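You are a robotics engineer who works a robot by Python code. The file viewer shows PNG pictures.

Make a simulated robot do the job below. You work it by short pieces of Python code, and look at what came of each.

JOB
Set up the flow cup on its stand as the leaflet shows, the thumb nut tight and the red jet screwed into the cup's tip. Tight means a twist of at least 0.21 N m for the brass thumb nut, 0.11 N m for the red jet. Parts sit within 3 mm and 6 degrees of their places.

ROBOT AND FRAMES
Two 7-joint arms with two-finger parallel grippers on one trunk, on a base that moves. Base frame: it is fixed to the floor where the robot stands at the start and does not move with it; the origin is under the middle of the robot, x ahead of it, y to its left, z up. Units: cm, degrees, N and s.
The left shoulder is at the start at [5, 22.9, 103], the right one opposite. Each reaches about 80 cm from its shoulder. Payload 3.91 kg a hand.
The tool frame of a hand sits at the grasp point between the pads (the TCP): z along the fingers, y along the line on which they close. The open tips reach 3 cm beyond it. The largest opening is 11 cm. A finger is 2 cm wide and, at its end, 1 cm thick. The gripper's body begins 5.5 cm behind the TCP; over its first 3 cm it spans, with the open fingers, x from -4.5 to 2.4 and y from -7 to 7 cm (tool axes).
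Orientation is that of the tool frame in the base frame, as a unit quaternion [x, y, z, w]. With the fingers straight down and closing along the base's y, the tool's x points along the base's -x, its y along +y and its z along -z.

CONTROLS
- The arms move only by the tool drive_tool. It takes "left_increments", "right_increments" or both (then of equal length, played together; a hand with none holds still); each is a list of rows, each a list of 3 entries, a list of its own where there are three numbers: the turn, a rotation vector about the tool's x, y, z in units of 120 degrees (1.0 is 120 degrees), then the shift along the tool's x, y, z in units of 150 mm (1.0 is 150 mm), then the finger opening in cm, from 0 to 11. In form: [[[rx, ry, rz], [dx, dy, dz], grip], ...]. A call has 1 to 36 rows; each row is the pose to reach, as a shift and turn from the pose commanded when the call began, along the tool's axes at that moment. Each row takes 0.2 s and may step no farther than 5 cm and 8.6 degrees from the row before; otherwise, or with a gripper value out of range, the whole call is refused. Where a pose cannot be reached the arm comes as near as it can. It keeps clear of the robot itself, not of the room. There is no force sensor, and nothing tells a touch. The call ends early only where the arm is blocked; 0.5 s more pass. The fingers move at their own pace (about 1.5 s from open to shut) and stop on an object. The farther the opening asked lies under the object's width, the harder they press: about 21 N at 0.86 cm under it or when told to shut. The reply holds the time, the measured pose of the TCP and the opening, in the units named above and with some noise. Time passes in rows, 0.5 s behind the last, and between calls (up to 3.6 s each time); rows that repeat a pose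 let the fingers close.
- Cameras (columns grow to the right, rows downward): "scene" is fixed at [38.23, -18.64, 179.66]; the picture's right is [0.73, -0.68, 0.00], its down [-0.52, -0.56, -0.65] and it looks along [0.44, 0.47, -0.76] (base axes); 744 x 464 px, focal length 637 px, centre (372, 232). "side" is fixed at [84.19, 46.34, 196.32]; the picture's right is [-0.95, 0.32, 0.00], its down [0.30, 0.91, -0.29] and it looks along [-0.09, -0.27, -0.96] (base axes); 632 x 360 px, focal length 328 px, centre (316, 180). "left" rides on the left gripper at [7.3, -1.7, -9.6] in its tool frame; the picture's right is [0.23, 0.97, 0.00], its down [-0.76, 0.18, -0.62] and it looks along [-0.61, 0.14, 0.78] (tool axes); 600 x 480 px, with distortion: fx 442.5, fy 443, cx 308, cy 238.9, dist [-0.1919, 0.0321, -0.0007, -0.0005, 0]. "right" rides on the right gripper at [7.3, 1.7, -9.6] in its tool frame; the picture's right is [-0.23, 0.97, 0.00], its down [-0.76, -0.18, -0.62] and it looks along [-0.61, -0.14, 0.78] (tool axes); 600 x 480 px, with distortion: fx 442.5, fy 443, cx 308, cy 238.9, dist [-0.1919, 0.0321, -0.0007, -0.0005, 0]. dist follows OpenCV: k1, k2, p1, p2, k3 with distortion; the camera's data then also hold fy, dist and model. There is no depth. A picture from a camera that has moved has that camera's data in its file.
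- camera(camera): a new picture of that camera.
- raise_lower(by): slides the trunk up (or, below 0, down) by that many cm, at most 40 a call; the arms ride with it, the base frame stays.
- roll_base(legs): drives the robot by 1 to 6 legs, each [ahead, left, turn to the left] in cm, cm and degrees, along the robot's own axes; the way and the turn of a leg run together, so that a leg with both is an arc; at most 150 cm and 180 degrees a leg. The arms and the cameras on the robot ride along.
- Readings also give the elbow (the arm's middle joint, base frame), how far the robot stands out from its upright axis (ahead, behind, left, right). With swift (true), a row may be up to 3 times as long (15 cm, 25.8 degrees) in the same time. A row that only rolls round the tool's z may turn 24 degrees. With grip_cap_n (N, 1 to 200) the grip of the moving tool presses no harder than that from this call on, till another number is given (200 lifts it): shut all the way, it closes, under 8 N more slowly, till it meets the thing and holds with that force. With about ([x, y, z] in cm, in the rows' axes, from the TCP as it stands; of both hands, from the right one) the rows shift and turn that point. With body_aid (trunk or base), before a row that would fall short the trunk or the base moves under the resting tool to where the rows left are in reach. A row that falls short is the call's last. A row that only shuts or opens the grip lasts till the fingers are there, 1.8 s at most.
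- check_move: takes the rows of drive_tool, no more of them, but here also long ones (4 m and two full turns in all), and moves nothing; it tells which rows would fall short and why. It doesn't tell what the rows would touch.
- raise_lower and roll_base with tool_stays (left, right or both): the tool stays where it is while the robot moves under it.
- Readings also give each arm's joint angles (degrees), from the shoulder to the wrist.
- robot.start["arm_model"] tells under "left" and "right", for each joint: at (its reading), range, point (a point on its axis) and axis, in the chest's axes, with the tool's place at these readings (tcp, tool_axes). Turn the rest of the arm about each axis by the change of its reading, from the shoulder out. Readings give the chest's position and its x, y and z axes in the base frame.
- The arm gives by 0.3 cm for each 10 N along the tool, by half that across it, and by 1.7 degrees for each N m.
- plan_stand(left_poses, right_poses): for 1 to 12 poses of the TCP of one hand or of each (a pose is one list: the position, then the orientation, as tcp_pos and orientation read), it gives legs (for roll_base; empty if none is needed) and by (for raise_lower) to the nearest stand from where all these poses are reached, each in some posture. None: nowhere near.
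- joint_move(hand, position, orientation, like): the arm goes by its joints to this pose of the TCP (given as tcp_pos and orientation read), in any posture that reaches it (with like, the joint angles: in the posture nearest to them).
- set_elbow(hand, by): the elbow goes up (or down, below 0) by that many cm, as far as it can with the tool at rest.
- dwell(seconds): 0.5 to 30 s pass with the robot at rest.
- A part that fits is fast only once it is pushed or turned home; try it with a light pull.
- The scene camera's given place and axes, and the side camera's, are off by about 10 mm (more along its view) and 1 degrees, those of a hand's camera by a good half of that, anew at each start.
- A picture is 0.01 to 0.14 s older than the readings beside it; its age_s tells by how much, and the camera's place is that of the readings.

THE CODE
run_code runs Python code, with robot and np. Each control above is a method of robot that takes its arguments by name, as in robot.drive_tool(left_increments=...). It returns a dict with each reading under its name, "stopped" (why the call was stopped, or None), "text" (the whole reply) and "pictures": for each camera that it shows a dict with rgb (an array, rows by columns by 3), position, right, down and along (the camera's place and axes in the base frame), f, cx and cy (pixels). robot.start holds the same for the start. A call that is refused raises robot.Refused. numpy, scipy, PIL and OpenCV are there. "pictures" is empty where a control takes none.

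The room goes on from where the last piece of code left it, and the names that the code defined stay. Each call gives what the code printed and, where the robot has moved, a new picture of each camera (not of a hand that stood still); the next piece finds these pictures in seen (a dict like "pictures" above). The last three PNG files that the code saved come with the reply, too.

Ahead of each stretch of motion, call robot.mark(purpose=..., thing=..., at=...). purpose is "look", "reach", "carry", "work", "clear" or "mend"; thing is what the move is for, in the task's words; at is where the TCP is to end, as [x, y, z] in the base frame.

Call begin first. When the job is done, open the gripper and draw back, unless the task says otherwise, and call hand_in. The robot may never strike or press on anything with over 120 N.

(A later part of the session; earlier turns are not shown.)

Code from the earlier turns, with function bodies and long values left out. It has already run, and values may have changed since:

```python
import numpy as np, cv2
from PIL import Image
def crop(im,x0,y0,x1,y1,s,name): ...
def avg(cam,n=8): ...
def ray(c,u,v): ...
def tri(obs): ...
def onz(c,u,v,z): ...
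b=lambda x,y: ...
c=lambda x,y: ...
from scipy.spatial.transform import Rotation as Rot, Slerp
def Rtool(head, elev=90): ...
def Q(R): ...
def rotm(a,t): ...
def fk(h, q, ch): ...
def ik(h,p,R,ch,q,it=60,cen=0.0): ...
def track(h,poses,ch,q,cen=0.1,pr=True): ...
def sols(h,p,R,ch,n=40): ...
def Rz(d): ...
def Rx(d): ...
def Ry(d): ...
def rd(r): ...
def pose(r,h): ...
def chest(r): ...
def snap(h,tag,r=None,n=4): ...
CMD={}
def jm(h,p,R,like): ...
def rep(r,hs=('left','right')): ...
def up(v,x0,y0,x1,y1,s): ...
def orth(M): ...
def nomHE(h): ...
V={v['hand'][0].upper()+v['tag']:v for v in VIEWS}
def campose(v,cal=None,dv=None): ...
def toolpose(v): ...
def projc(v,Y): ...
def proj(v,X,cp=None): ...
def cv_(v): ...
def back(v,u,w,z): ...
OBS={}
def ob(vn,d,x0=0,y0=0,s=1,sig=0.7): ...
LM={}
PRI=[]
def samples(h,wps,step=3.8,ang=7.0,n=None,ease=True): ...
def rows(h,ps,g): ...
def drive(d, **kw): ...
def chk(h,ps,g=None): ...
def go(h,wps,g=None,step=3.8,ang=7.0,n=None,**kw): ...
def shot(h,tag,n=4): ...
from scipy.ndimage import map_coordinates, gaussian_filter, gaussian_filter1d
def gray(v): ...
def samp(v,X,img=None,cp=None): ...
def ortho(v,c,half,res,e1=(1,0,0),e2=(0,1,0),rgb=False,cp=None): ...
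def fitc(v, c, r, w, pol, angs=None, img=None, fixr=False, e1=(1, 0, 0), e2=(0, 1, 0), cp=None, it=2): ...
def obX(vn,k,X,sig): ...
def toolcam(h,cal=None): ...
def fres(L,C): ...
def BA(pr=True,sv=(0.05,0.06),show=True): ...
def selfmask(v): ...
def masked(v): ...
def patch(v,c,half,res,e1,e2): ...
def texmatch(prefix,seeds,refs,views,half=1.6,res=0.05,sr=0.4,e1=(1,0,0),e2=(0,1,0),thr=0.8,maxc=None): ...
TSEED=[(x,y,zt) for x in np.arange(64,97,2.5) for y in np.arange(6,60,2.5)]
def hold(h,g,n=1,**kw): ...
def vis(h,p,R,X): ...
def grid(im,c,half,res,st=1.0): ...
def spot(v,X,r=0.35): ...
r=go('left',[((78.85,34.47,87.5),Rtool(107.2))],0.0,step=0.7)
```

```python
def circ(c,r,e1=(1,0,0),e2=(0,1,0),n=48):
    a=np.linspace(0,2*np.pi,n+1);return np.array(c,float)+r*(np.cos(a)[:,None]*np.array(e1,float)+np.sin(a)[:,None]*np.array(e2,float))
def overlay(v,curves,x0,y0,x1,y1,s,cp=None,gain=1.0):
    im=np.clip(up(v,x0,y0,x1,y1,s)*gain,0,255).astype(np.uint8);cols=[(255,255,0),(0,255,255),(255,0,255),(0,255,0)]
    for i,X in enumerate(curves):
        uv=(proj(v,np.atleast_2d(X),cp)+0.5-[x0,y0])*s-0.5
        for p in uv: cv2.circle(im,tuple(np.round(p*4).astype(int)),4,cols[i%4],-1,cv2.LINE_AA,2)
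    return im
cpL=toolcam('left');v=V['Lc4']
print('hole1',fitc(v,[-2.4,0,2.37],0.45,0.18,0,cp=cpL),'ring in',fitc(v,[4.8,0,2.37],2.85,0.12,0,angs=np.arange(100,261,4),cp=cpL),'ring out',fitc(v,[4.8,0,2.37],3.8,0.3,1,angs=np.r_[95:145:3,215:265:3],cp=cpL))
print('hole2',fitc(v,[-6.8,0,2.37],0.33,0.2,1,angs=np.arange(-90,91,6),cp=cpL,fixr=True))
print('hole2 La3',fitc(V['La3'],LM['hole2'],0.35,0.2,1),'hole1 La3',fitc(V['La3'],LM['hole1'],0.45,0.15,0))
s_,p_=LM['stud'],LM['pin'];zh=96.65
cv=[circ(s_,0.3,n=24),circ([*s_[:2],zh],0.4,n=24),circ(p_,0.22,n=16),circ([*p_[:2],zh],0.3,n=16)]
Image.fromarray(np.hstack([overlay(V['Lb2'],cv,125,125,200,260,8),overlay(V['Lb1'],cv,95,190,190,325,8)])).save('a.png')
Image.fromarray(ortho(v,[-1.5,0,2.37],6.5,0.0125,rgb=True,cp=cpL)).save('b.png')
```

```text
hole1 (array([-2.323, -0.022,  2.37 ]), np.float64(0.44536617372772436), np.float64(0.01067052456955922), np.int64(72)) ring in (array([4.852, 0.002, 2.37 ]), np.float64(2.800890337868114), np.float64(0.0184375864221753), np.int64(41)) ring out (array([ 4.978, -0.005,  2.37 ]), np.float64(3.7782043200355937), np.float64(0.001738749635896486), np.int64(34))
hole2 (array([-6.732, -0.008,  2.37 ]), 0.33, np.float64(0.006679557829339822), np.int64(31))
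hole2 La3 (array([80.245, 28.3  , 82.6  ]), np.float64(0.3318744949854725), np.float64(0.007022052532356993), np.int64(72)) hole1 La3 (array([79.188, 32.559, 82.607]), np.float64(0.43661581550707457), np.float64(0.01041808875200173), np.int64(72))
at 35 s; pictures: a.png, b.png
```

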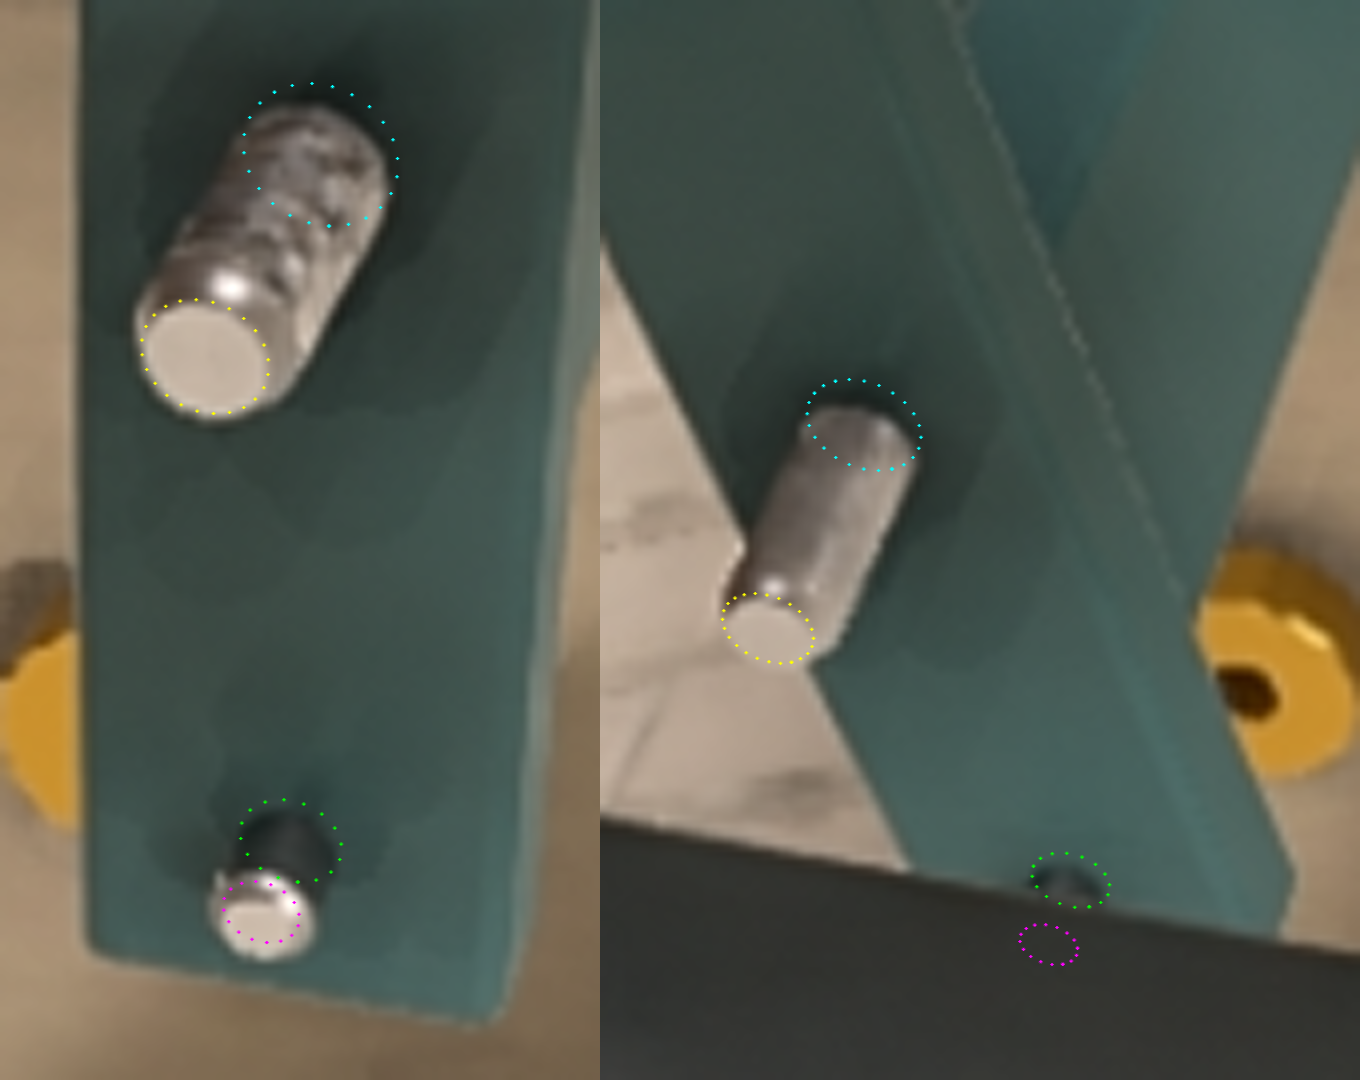

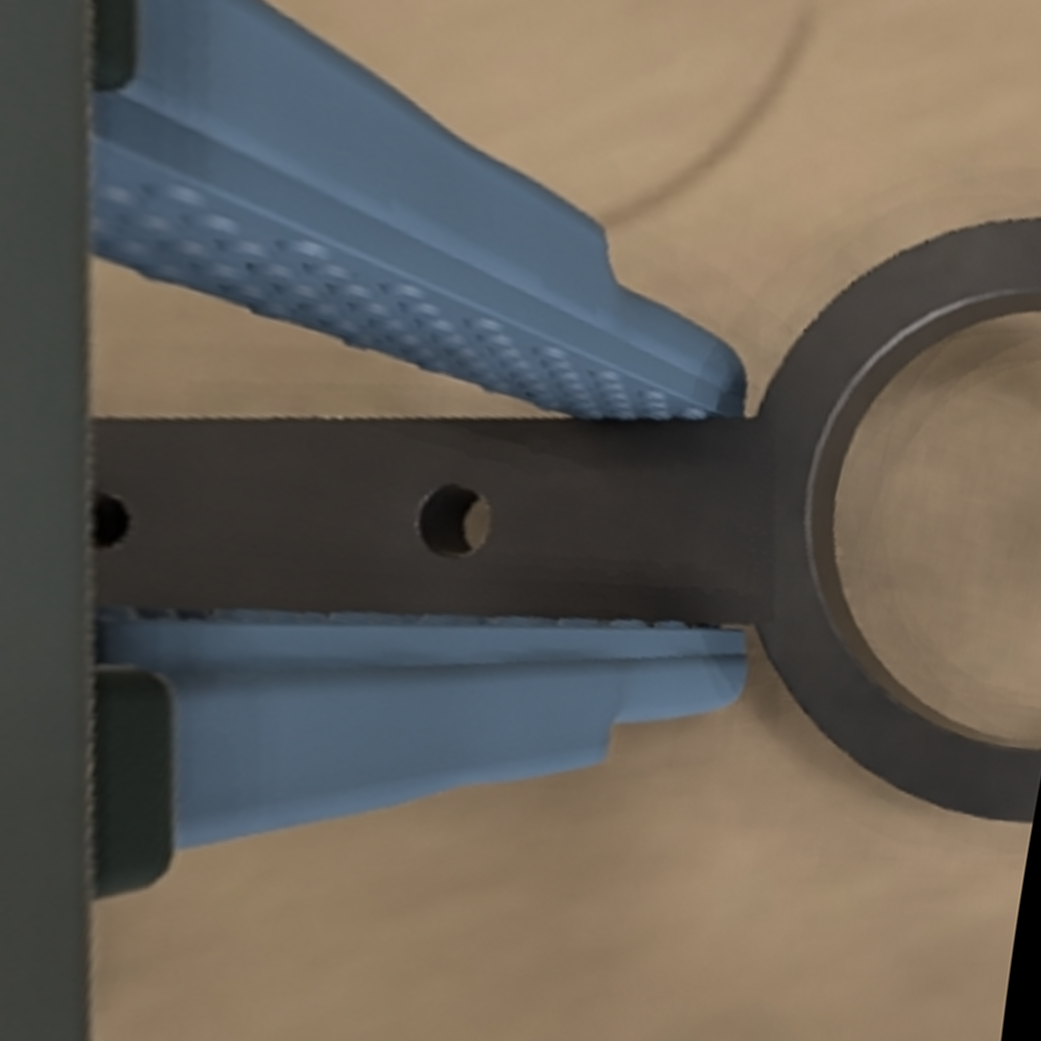

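```python
obX('Lb2','stud',fitc(V['Lb2'],LM['stud'],0.3,0.12,-1,fixr=True)[0],0.25);obX('Lb1','stud',fitc(V['Lb1'],LM['stud'],0.3,0.12,-1,angs=np.arange(90,271,6),fixr=True)[0],0.4)
ob('Lb2',{'pin':(260,925)},125,125,8,0.4)
PRI.append(lambda L,C:[(np.linalg.norm((L['pin']-L['stud'])[:2])-4.405)/0.02,np.cross(np.r_[(L['pin']-L['stud'])[:2],0],np.r_[(L['circle']-L['stud'])[:2],0])[2]/7.25/0.02,(np.linalg.norm((L['circle']-L['stud'])[:2])-7.29)/0.08])
BA(pr=False,sv=(0.09,0.08));print(LM['stud'],LM['pin'],LM['circle'])
hd=np.degrees(np.arctan2(*(LM['circle']-LM['pin'])[[1,0]]));print(hd)
Rp=Rtool(hd-0.18);H1=np.array([-2.323,-0.022,3.15]);Pp=LM['stud']-Rp@H1;print(Pp)
r=go('left',[((79.2,33.5,95),Rtool(112)),((83,21,104),Rtool(158)),(Pp+[0,0,1.6],Rp),(Pp+[0.05,0.05,0.5],Rp)],0.0,step=2.6,ang=5);rep(r,['left']);v=shot('left','d1')
Image.fromarray(up(v,0,0,600,380,2.5)).save('a.png')
```

```text
[87.03  13.825 98.711] [91.383 13.144 97.47 ] [79.839 14.95  83.253]
171.10999607829643
[ 84.739  14.213 101.861]
t 39.0 stopped None
left [ 84.95  14.37 102.39] open 2.55 [98.4, 0.6, -88.9, 70.5, 97.6, -94.0, 52.3] elb [68.73, 39.73, 118.96] | err [0.161 0.107 0.029] [0.018 0.228 0.123]
left d1 cam-derived tcp [ 84.805  14.434 102.291] -cmd [ 0.016  0.171 -0.07 ] [0.095 0.303 0.076]
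at 39 s; pictures: scene, left, side, a.png
```

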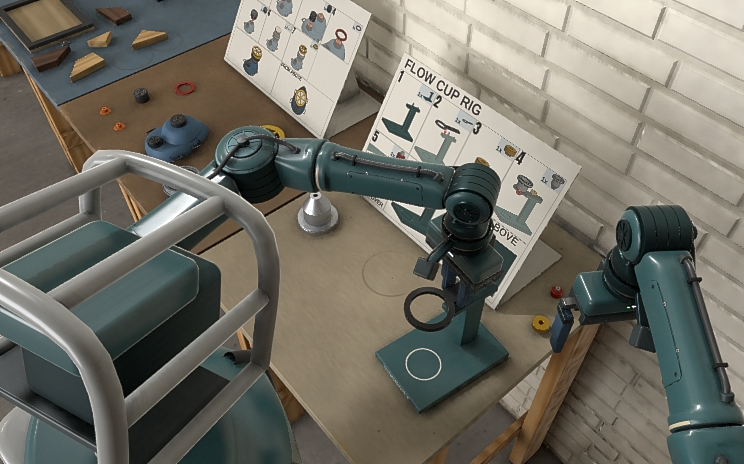

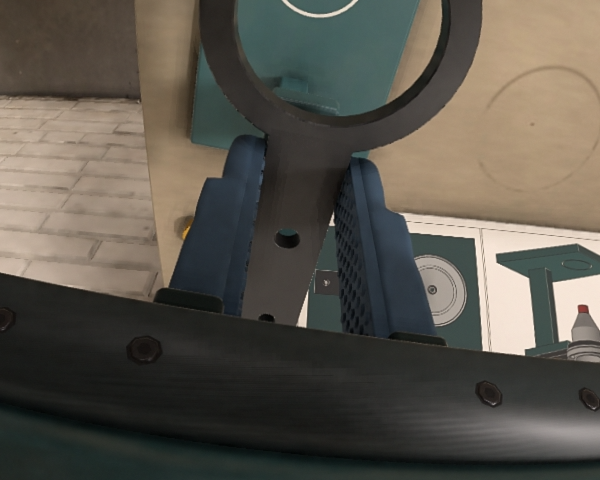

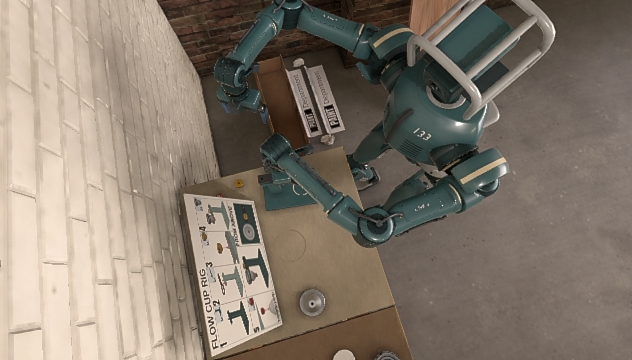

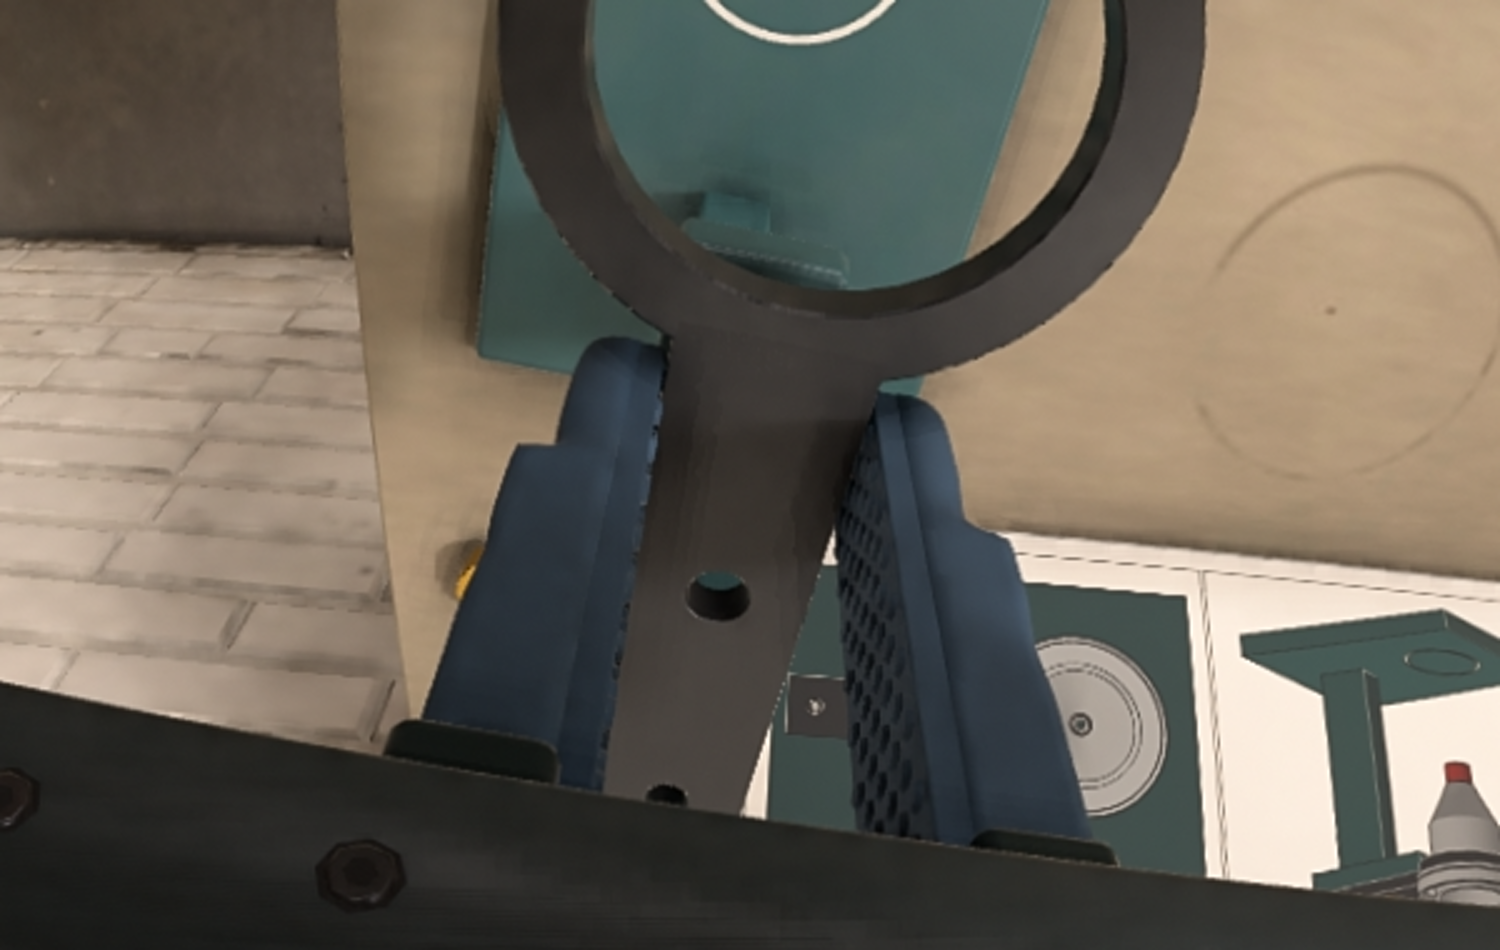

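```python
A_=np.array([LM[k] for k in('pic1','pic2','pic3','leafBR','leafBL')]);cL=A_.mean(0);nL=np.linalg.svd(A_-cL)[2][2];eL1=np.cross([0,0,1],nL);eL1/=np.linalg.norm(eL1);eL1*=np.sign(eL1[1]);eL2=np.cross(nL,eL1);eL2*=np.sign(eL2[2]);print(nL,(A_-cL)@nL)
oL=LM['leafBR']-nL*((LM['leafBR']-cL)@nL)
LSEED=[oL+a*eL1+b_*eL2 for a in np.arange(2,42,3) for b_ in np.arange(2,20,3)]
texmatch('_l',LSEED,['Lb2','Rrolled','Lrolled'],['Lb1','Lb2','Ld1','Lpre','La1','Rrolled','Lrolled'],half=1.3,e1=eL1,e2=eL2,thr=0.88)
def locate(vn,circle=True):
    v=V[vn];Hh,W=v['rgb'].shape[:2]
    for k in('dot','s2','s3','s4','s8','s6'):
        uv=proj(v,LM[k]);p,R=campose(v);Y=(LM[k]-p)@R
        if Y[2]<3 or np.linalg.norm(Y[:2])/Y[2]>1.1 or not(8<uv[0]<W-8 and 8<uv[1]<460):continue
        X=spot(v,LM[k])
        if X is not None and np.linalg.norm(X-LM[k])<0.3 and k in('dot','s2','s4'): obX(vn,k,X,0.45)
    for k,r_,pol in(('stain',5.32,-2),('circle',2.89,2)):
        try:
            c_,_,m,n=fitc(v,LM[k],r_,0.5,pol,img=masked(v),fixr=True)
            if n>15 and m<0.03: obX(vn,k,c_,0.3 if n>55 else 0.6 if n>35 else 1.2)
        except Exception as e: pass
    texmatch('_t',TSEED,['La1','Lpre','Rrolled','Lb2'],[vn],maxc=0.12,thr=0.78)
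    texmatch('_l',LSEED,['Lb2','Rrolled','Lrolled'],[vn],half=1.3,e1=eL1,e2=eL2,thr=0.88)
    print(vn,[k for k in OBS if vn in OBS[k] and k[0]!='_'])
locate('Ld1');BA(sv=(0.09,0.08),show=['stud','pin','circle','dot','nut','jet'])
p,R=toolpose(V['Ld1']);print(p,p-CMD['left'][0],np.degrees(Rot.from_matrix(R@CMD['left'][1].T).as_rotvec()))
print('hole1',fitc(V['Ld1'],[-2.32,0,2.37],0.45,0.18,0,cp=toolcam('left')))
print('hole1-stud',p+R@H1-LM['stud'],'hole2-pin',p+R@np.array([-6.732,-0.008,3.15])-LM['pin'])
```

```text
[ 0.871 -0.026 -0.49 ] [ 0.181  0.005 -0.104 -0.069 -0.013]
_l {'Ld1': 9, 'Lb1': 13, 'Rrolled': 4, 'Lpre': 3, 'Lrolled': 2}
_t {'Ld1': 14}
_l {'Ld1': 9}
Ld1 ['dot', 'stain']
left [ 0.248  0.13  -0.125 -0.195 -0.096  0.108] +- [0.023 0.038 0.083 0.069 0.084 0.09 ]
right [-0.042  0.405 -1.042  0.133 -0.582 -0.294] +- [0.143 0.145 0.138 0.143 0.151 0.121]
scene [ 0.247  0.107  0.768  0.216 -0.745 -0.137] +- [0.48  0.509 0.326 0.239 0.226 0.193]
side [-0.366  0.145  0.218 -0.1   -0.054 -0.54 ] +- [0.796 0.814 0.598 0.412 0.402 0.325]
La1 40 rms 1.43 ['_t205', '_t227'] [-0.068 -0.008  0.067 -0.015 -0.056 -0.034]
La2 13 rms 0.82 ['_t161'] [-0.001  0.052 -0.066  0.042  0.007 -0.018]
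La3 8 rms 0.20 [] [-0.04   0.033  0.085 -0.008  0.008  0.008]
La4 2 rms 0.09 [] [ 0.033  0.002  0.035 -0.008  0.01   0.003]
Lb1 49 rms 1.11 ['_t110', '_t183'] [-0.056  0.035 -0.016 -0.05  -0.01   0.046]
Lb2 50 rms 0.29 [] [ 0.079  0.073  0.019  0.034  0.108 -0.032]
Lc1 8 rms 0.32 [] [ 0.045  0.024 -0.001  0.004 -0.002  0.051]
Lc2 5 rms 0.18 [] [ 0.114  0.027 -0.039 -0.004  0.029  0.009]
Lc3 5 rms 0.35 [] [-0.133  0.001 -0.067  0.021 -0.033  0.023]
Ld1 25 rms 0.23 [] [ 0.004 -0.054 -0.023 -0.006 -0.034 -0.019]
Lpre 69 rms 0.28 [] [ 0.02  -0.075 -0.002 -0.01  -0.022  0.007]
Lrolled 35 rms 0.92 ['_t161'] [ 0.014 -0.104 -0.043  0.019 -0.039 -0.016]
Rpre 5 rms 0.31 [] [-0.004  0.    -0.031  0.008 -0.006 -0.003]
Rrolled 64 rms 0.73 ['_t126', '_t214'] [-0.015 -0.004  0.085 -0.004 -0.008 -0.005]
sc 15 rms 0.26 [] 
sd 10 rms 0.29 [] 
stud [87.019 13.847 98.731] +- [0.063 0.051 0.098] 5
pin [91.372 13.168 97.483] +- [0.067 0.055 0.101] 4
nut [100.734   6.737  83.385] +- [0.091 0.079 0.118] 5
jet [108.553   9.057  83.811] +- [0.115 0.083 0.127] 4
circle [79.833 14.968 83.275] +- [0.052 0.05  0.095] 7
dot [89.012 32.143 81.849] +- [0.046 0.04  0.091] 10
[ 84.811  14.372 102.269] [ 0.022  0.11  -0.092] [0.057 0.295 0.07 ]
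hole1 (array([-2.342,  0.007,  2.37 ]), np.float64(0.4389934219113278), np.float64(0.010406063179976888), np.int64(72))
hole1-stud [0.067 0.143 0.377] hole2-pin [0.07  0.146 1.601]
at 39 s; pictures: none, as the robot has not moved
```

```python
H1=np.array([-2.335,0.0,3.15]);H2=np.array([-6.74,0.0,3.15])
def nudge(h,d,g=None,R=None,step=0.5,n=None,**kw): return go(h,[(CMD[h][0]+np.array(d,float),CMD[h][1] if R is None else R)],g,step=step,n=n,**kw)
r=nudge('left',[-0.06,-0.13,-0.22],n=2);rep(r,['left']);shot('left','d2');locate('Ld2');BA(pr=False,sv=(0.09,0.08))
p,R=toolpose(V['Ld2']);print(p,p-CMD['left'][0],np.degrees(Rot.from_matrix(R@CMD['left'][1].T).as_rotvec()))
print('hole1-stud',p+R@H1-LM['stud'],'hole2-pin',p+R@H2-LM['pin'])
Image.fromarray(overlay(V['Ld2'],[circ(LM['stud'],0.3,n=24)],250,205,330,270,12,gain=1.8)).save('a.png')
```

```text
t 39.7 stopped None
left [ 84.7   14.27 102.09] open 2.55 [98.1, 0.5, -89.0, 70.9, 97.4, -93.7, 52.7] elb [68.79, 39.61, 119.03] | err [-0.029  0.137 -0.051] [-0.096  0.237  0.009]
left d2 cam-derived tcp [ 84.658  14.104 101.933] -cmd [-0.071 -0.028 -0.208] [ 0.051  0.289 -0.017]
_t {'Ld2': 15}
_l {'Ld2': 7}
Ld2 ['circle', 'dot', 'stain']
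[ 84.701  14.2   101.994] [-0.028  0.067 -0.147] [0.078 0.263 0.044]
hole1-stud [-0.022  0.011  0.123] hole2-pin [-0.025  0.002  1.35 ]
at 40 s; pictures: scene, left, side, a.png
```

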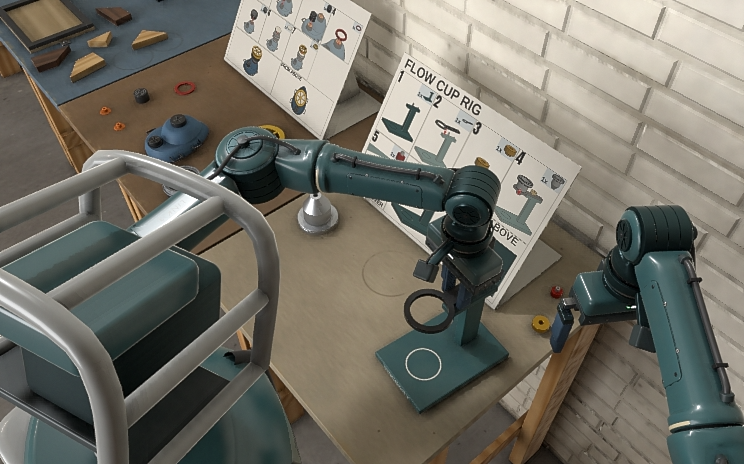

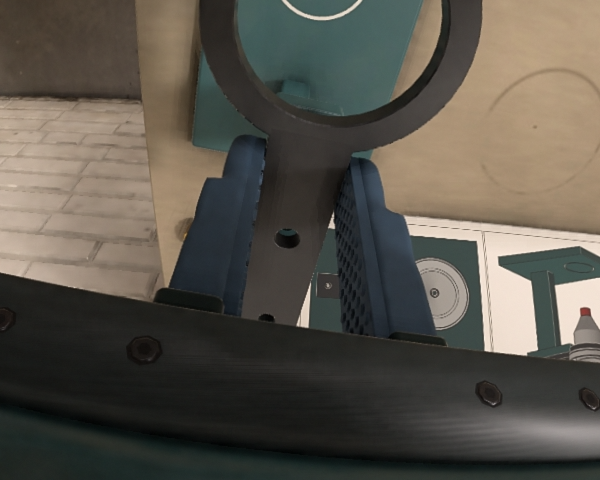

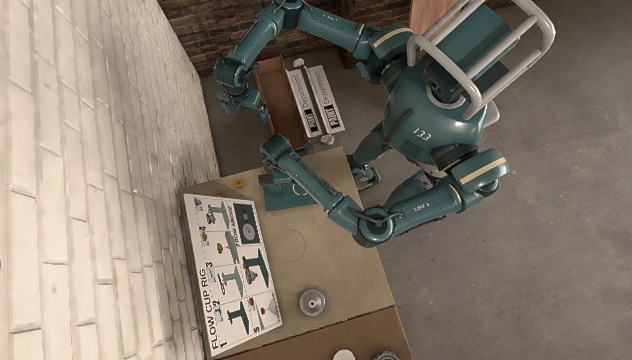

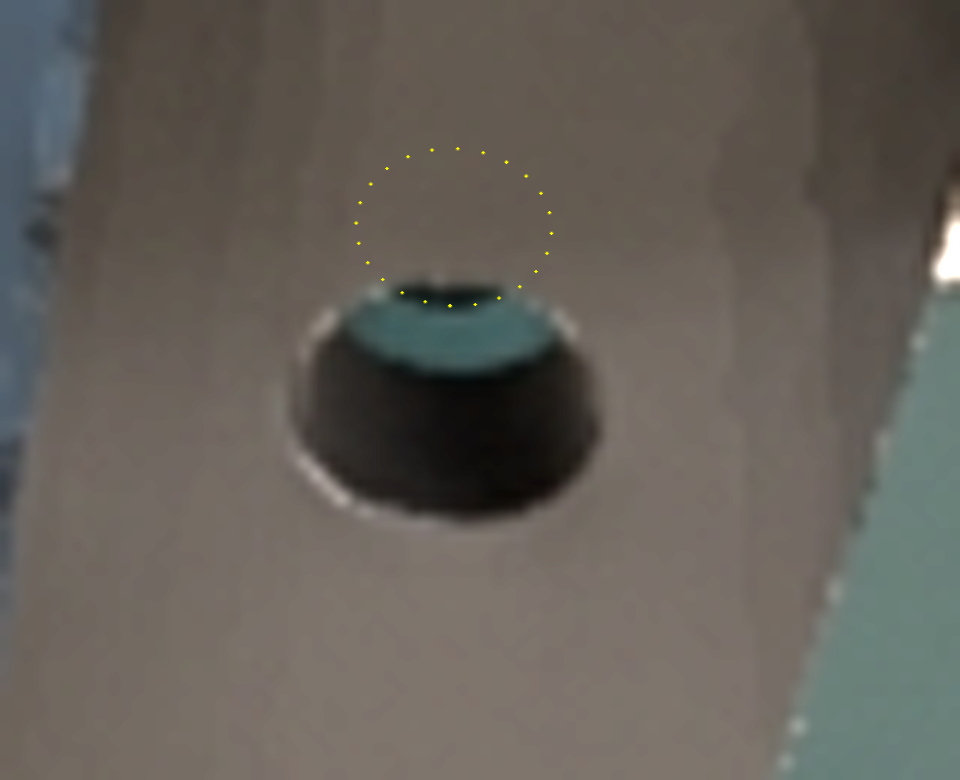

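```python
r=nudge('left',[0.01,0.0,-1.15],n=5);rep(r,['left']);shot('left','d3');locate('Ld3');BA(pr=False,sv=(0.09,0.08))
p,R=toolpose(V['Ld3']);print(p,p-CMD['left'][0],np.degrees(Rot.from_matrix(R@CMD['left'][1].T).as_rotvec()))
print('hole1-stud',p+R@H1-LM['stud'],'hole2-pin',p+R@H2-LM['pin'])
Image.fromarray(overlay(V['Ld3'],[circ(LM['stud'],0.3,n=24)],230,205,330,330,8,gain=1.8)).save('a.png')
```

```text
t 41.0 stopped None
left [ 84.68  14.21 100.85] open 2.55 [97.0, 0.6, -89.5, 71.2, 96.6, -92.9, 52.8] elb [69.07, 39.63, 118.57] | err [-0.059  0.077 -0.141] [-0.096  0.237  0.009]
left d3 cam-derived tcp [ 84.677  14.212 100.956] -cmd [-0.062  0.079 -0.035] [-0.033  0.18  -0.078]
_t {'Ld3': 12}
_l {'Ld3': 8}
Ld3 ['circle', 'dot', 'stain']
[ 84.654  14.182 100.933] [-0.085  0.05  -0.058] [-0.047  0.203 -0.065]
hole1-stud [-0.067 -0.024 -0.942] hole2-pin [-0.071 -0.042  0.292]
at 41 s; pictures: scene, left, side, a.png
```

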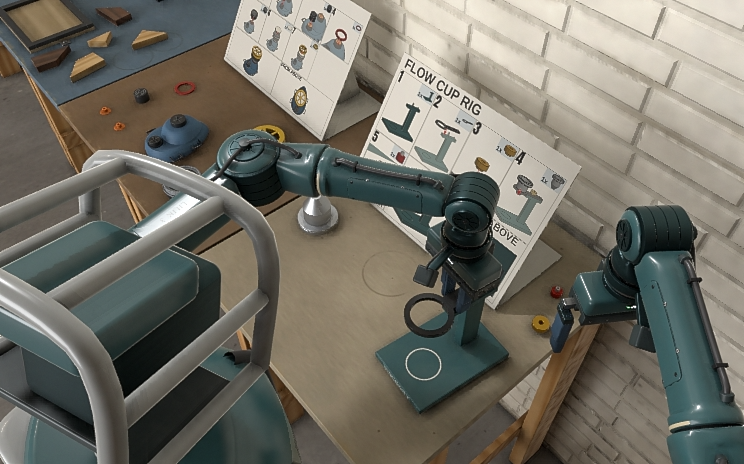

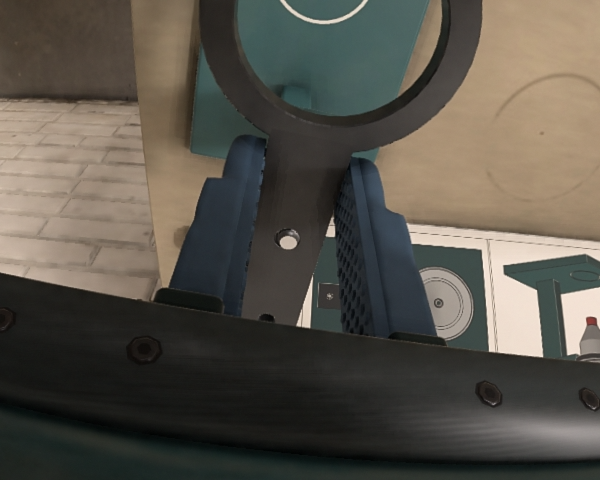

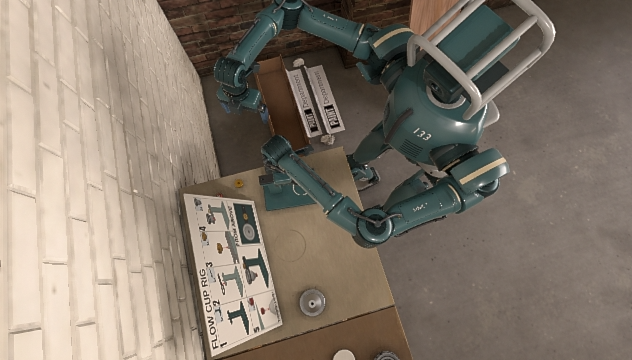

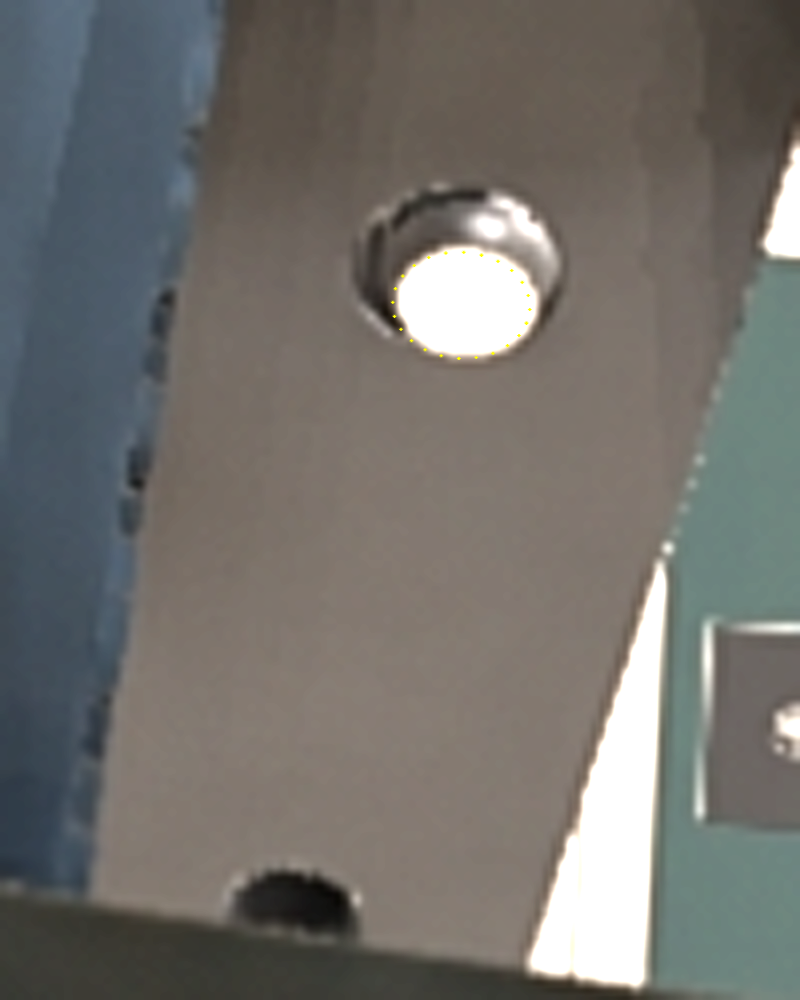

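```python
r=nudge('left',[0.05,0.03,-1.02],n=5);rep(r,['left']);shot('left','d4');locate('Ld4');BA(pr=False,sv=(0.09,0.08))
p,R=toolpose(V['Ld4']);print(p,p-CMD['left'][0],np.degrees(Rot.from_matrix(R@CMD['left'][1].T).as_rotvec()))
print('hole1-stud',p+R@H1-LM['stud'],'hole2-pin',p+R@H2-LM['pin'])
print('ring out',fitc(V['Ld4'],[4.98,0,2.37],3.78,0.3,1,angs=np.r_[95:145:3,215:265:3],cp=toolcam('left')),fitc(V['Ld4'],[-6.73,0,2.37],0.33,0.2,1,angs=np.arange(-90,91,6),cp=toolcam('left'),fixr=True))
Image.fromarray(overlay(V['Ld4'],[circ(LM['stud'],0.3,n=24)],230,205,330,330,8,gain=1.5)).save('a.png')
crop(avg('scene')['rgb'],390,250,520,380,8,'b.png')
```

```text
t 42.1 stopped None
left [84.82 14.3  99.96] open 2.55 [96.1, 0.6, -90.0, 71.4, 95.8, -92.1, 52.9] elb [68.84, 39.86, 117.91] | err [ 0.031  0.137 -0.011] [0.018 0.228 0.123]
left d4 cam-derived tcp [ 84.769  14.192 100.03 ] -cmd [-0.02   0.029  0.059] [0.119 0.161 0.108]
_t {'Ld4': 13}
_l {'Ld4': 8}
Ld4 ['circle', 'dot', 's4']
[84.718 14.153 99.957] [-0.071 -0.01  -0.014] [0.09  0.224 0.095]
hole1-stud [-0.008 -0.047 -1.929] hole2-pin [-0.01  -0.054 -0.699]
ring out (array([ 4.992, -0.016,  2.37 ]), np.float64(3.7658050172875406), np.float64(0.005025552506584763), np.int64(34)) (array([-6.879,  0.001,  2.37 ]), 0.33, np.float64(0.04132590354285548), np.int64(29))
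at 42 s; pictures: scene, left, side, a.png, b.png
```

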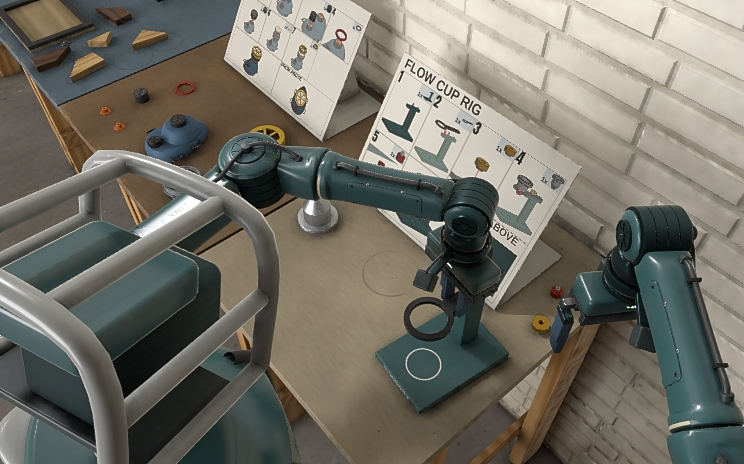

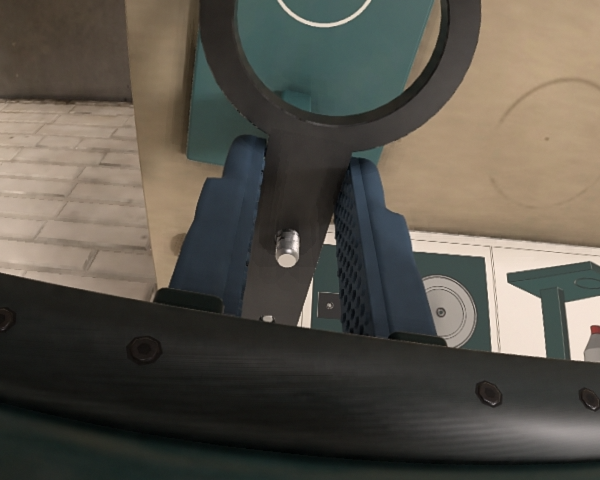

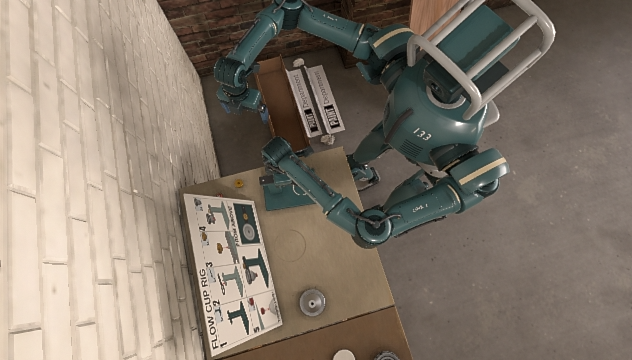

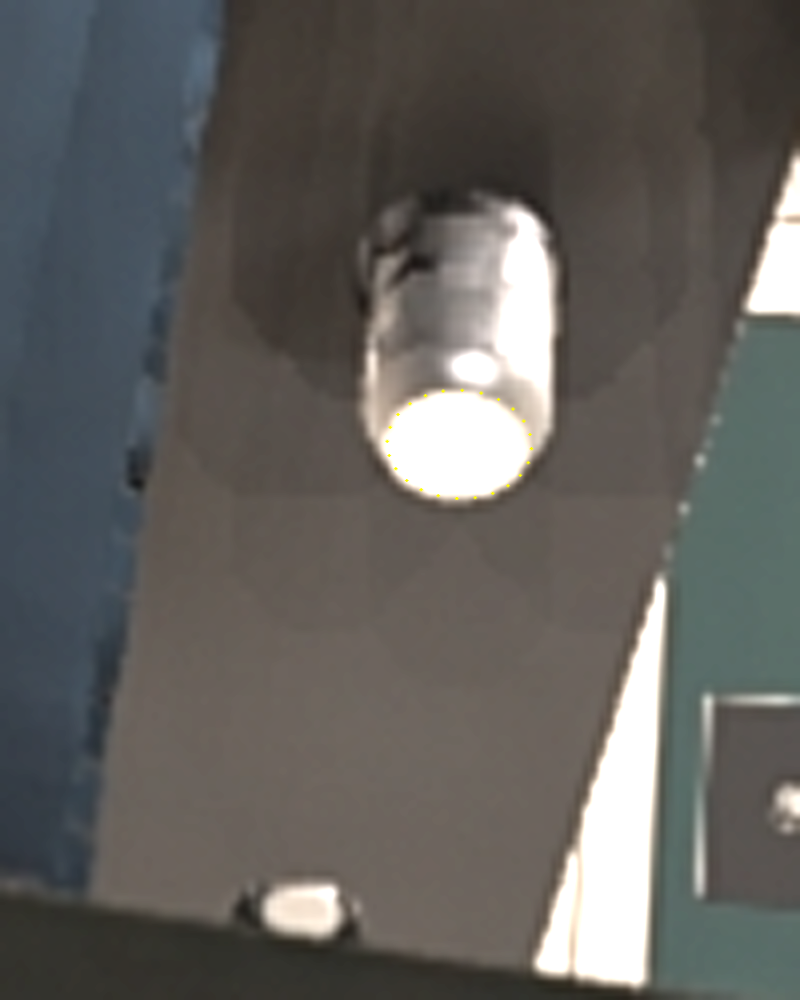

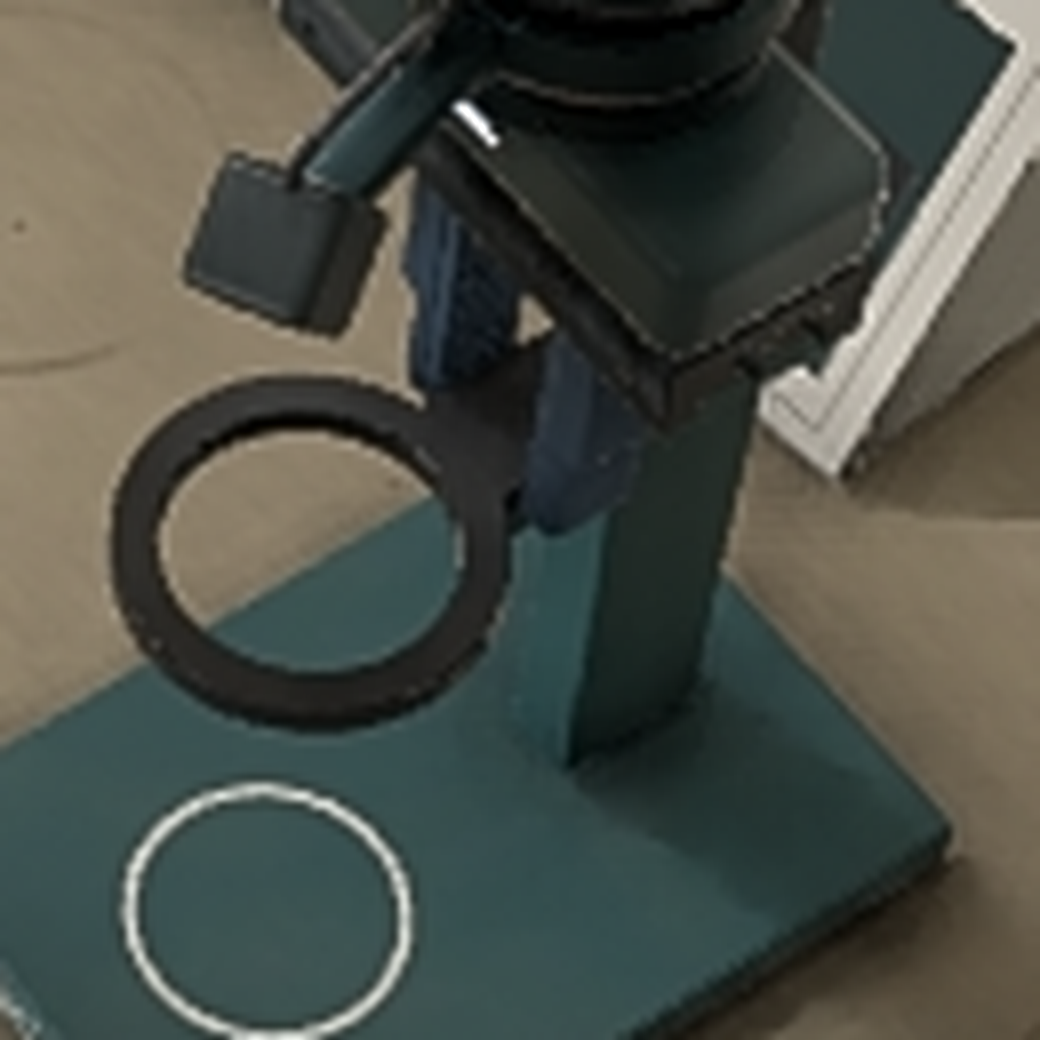

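```python
obX('Ld4','stud',fitc(V['Ld4'],LM['stud'],0.3,0.12,-1,fixr=True)[0],0.25)
robot.mark(purpose='clear',thing='ring arm',at=[82,48,104])
p0,R0=CMD['left']
ps=[CMD['left']]*2+samples('left',[(p0+[0,0,6],R0),((82,48,104),Rtool(171))])
r=drive({'left':(ps,[4.2]*4+[8.5]*(len(ps)-4))});rep(r,['left']);shot('left','e1')
robot.mark(purpose='reach',thing='brass thumb nut',at=[100.7,6.7,85.3])
W=((96.5,0.5,101),Rtool(243));print(vis('right',*W,[LM['stud'],LM['nut'],LM['jet'],LM['circle']]))
r=go('right',[W],7.5);rep(r,['right']);shot('right','n1')
W=((100.6,6.4,90),Rtool(255));print(vis('right',*W,[LM['stud'],LM['nut'],LM['jet'],LM['circle']]))
Image.fromarray(up(V['Rn1'],0,0,600,350,2.5)).save('a.png');Image.fromarray(up(V['Le1'],0,0,600,380,2.5)).save('b.png')
```

```text
t 45.7 stopped None
left [ 81.85  47.89 103.96] open 8.5 [98.3, 49.9, -87.1, 90.5, 95.5, -99.1, 23.1] elb [55.73, 62.19, 117.87] | err [-0.15 -0.11 -0.04] [ 0.114 -0.009 -0.061]
left e1 cam-derived tcp [ 81.789  47.883 104.004] -cmd [-0.211 -0.117  0.004] [-0.101  0.038  0.098]
[[658.0, 268.0], [324.0, 161.0], [267.0, 239.0], [623.0, 82.0]]
t 47.2 stopped None
right [ 96.2    0.52 101.  ] open 7.51 [94.7, 33.6, -88.3, 71.1, 92.4, -95.4, -16.3] elb [74.0, -20.2, 117.01] | err [-0.3   0.02  0.  ] [ 0.098  0.06  -0.07 ]
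right n1 cam-derived tcp [ 96.189   0.477 100.832] -cmd [-0.311 -0.023 -0.168] [ 0.042  0.15  -0.147]
[[1556.0, 649.0], [315.0, 136.0], [198.0, 246.0], [751.0, 114.0]]
at 47 s; pictures: scene, right, left, side, a.png, b.png
```

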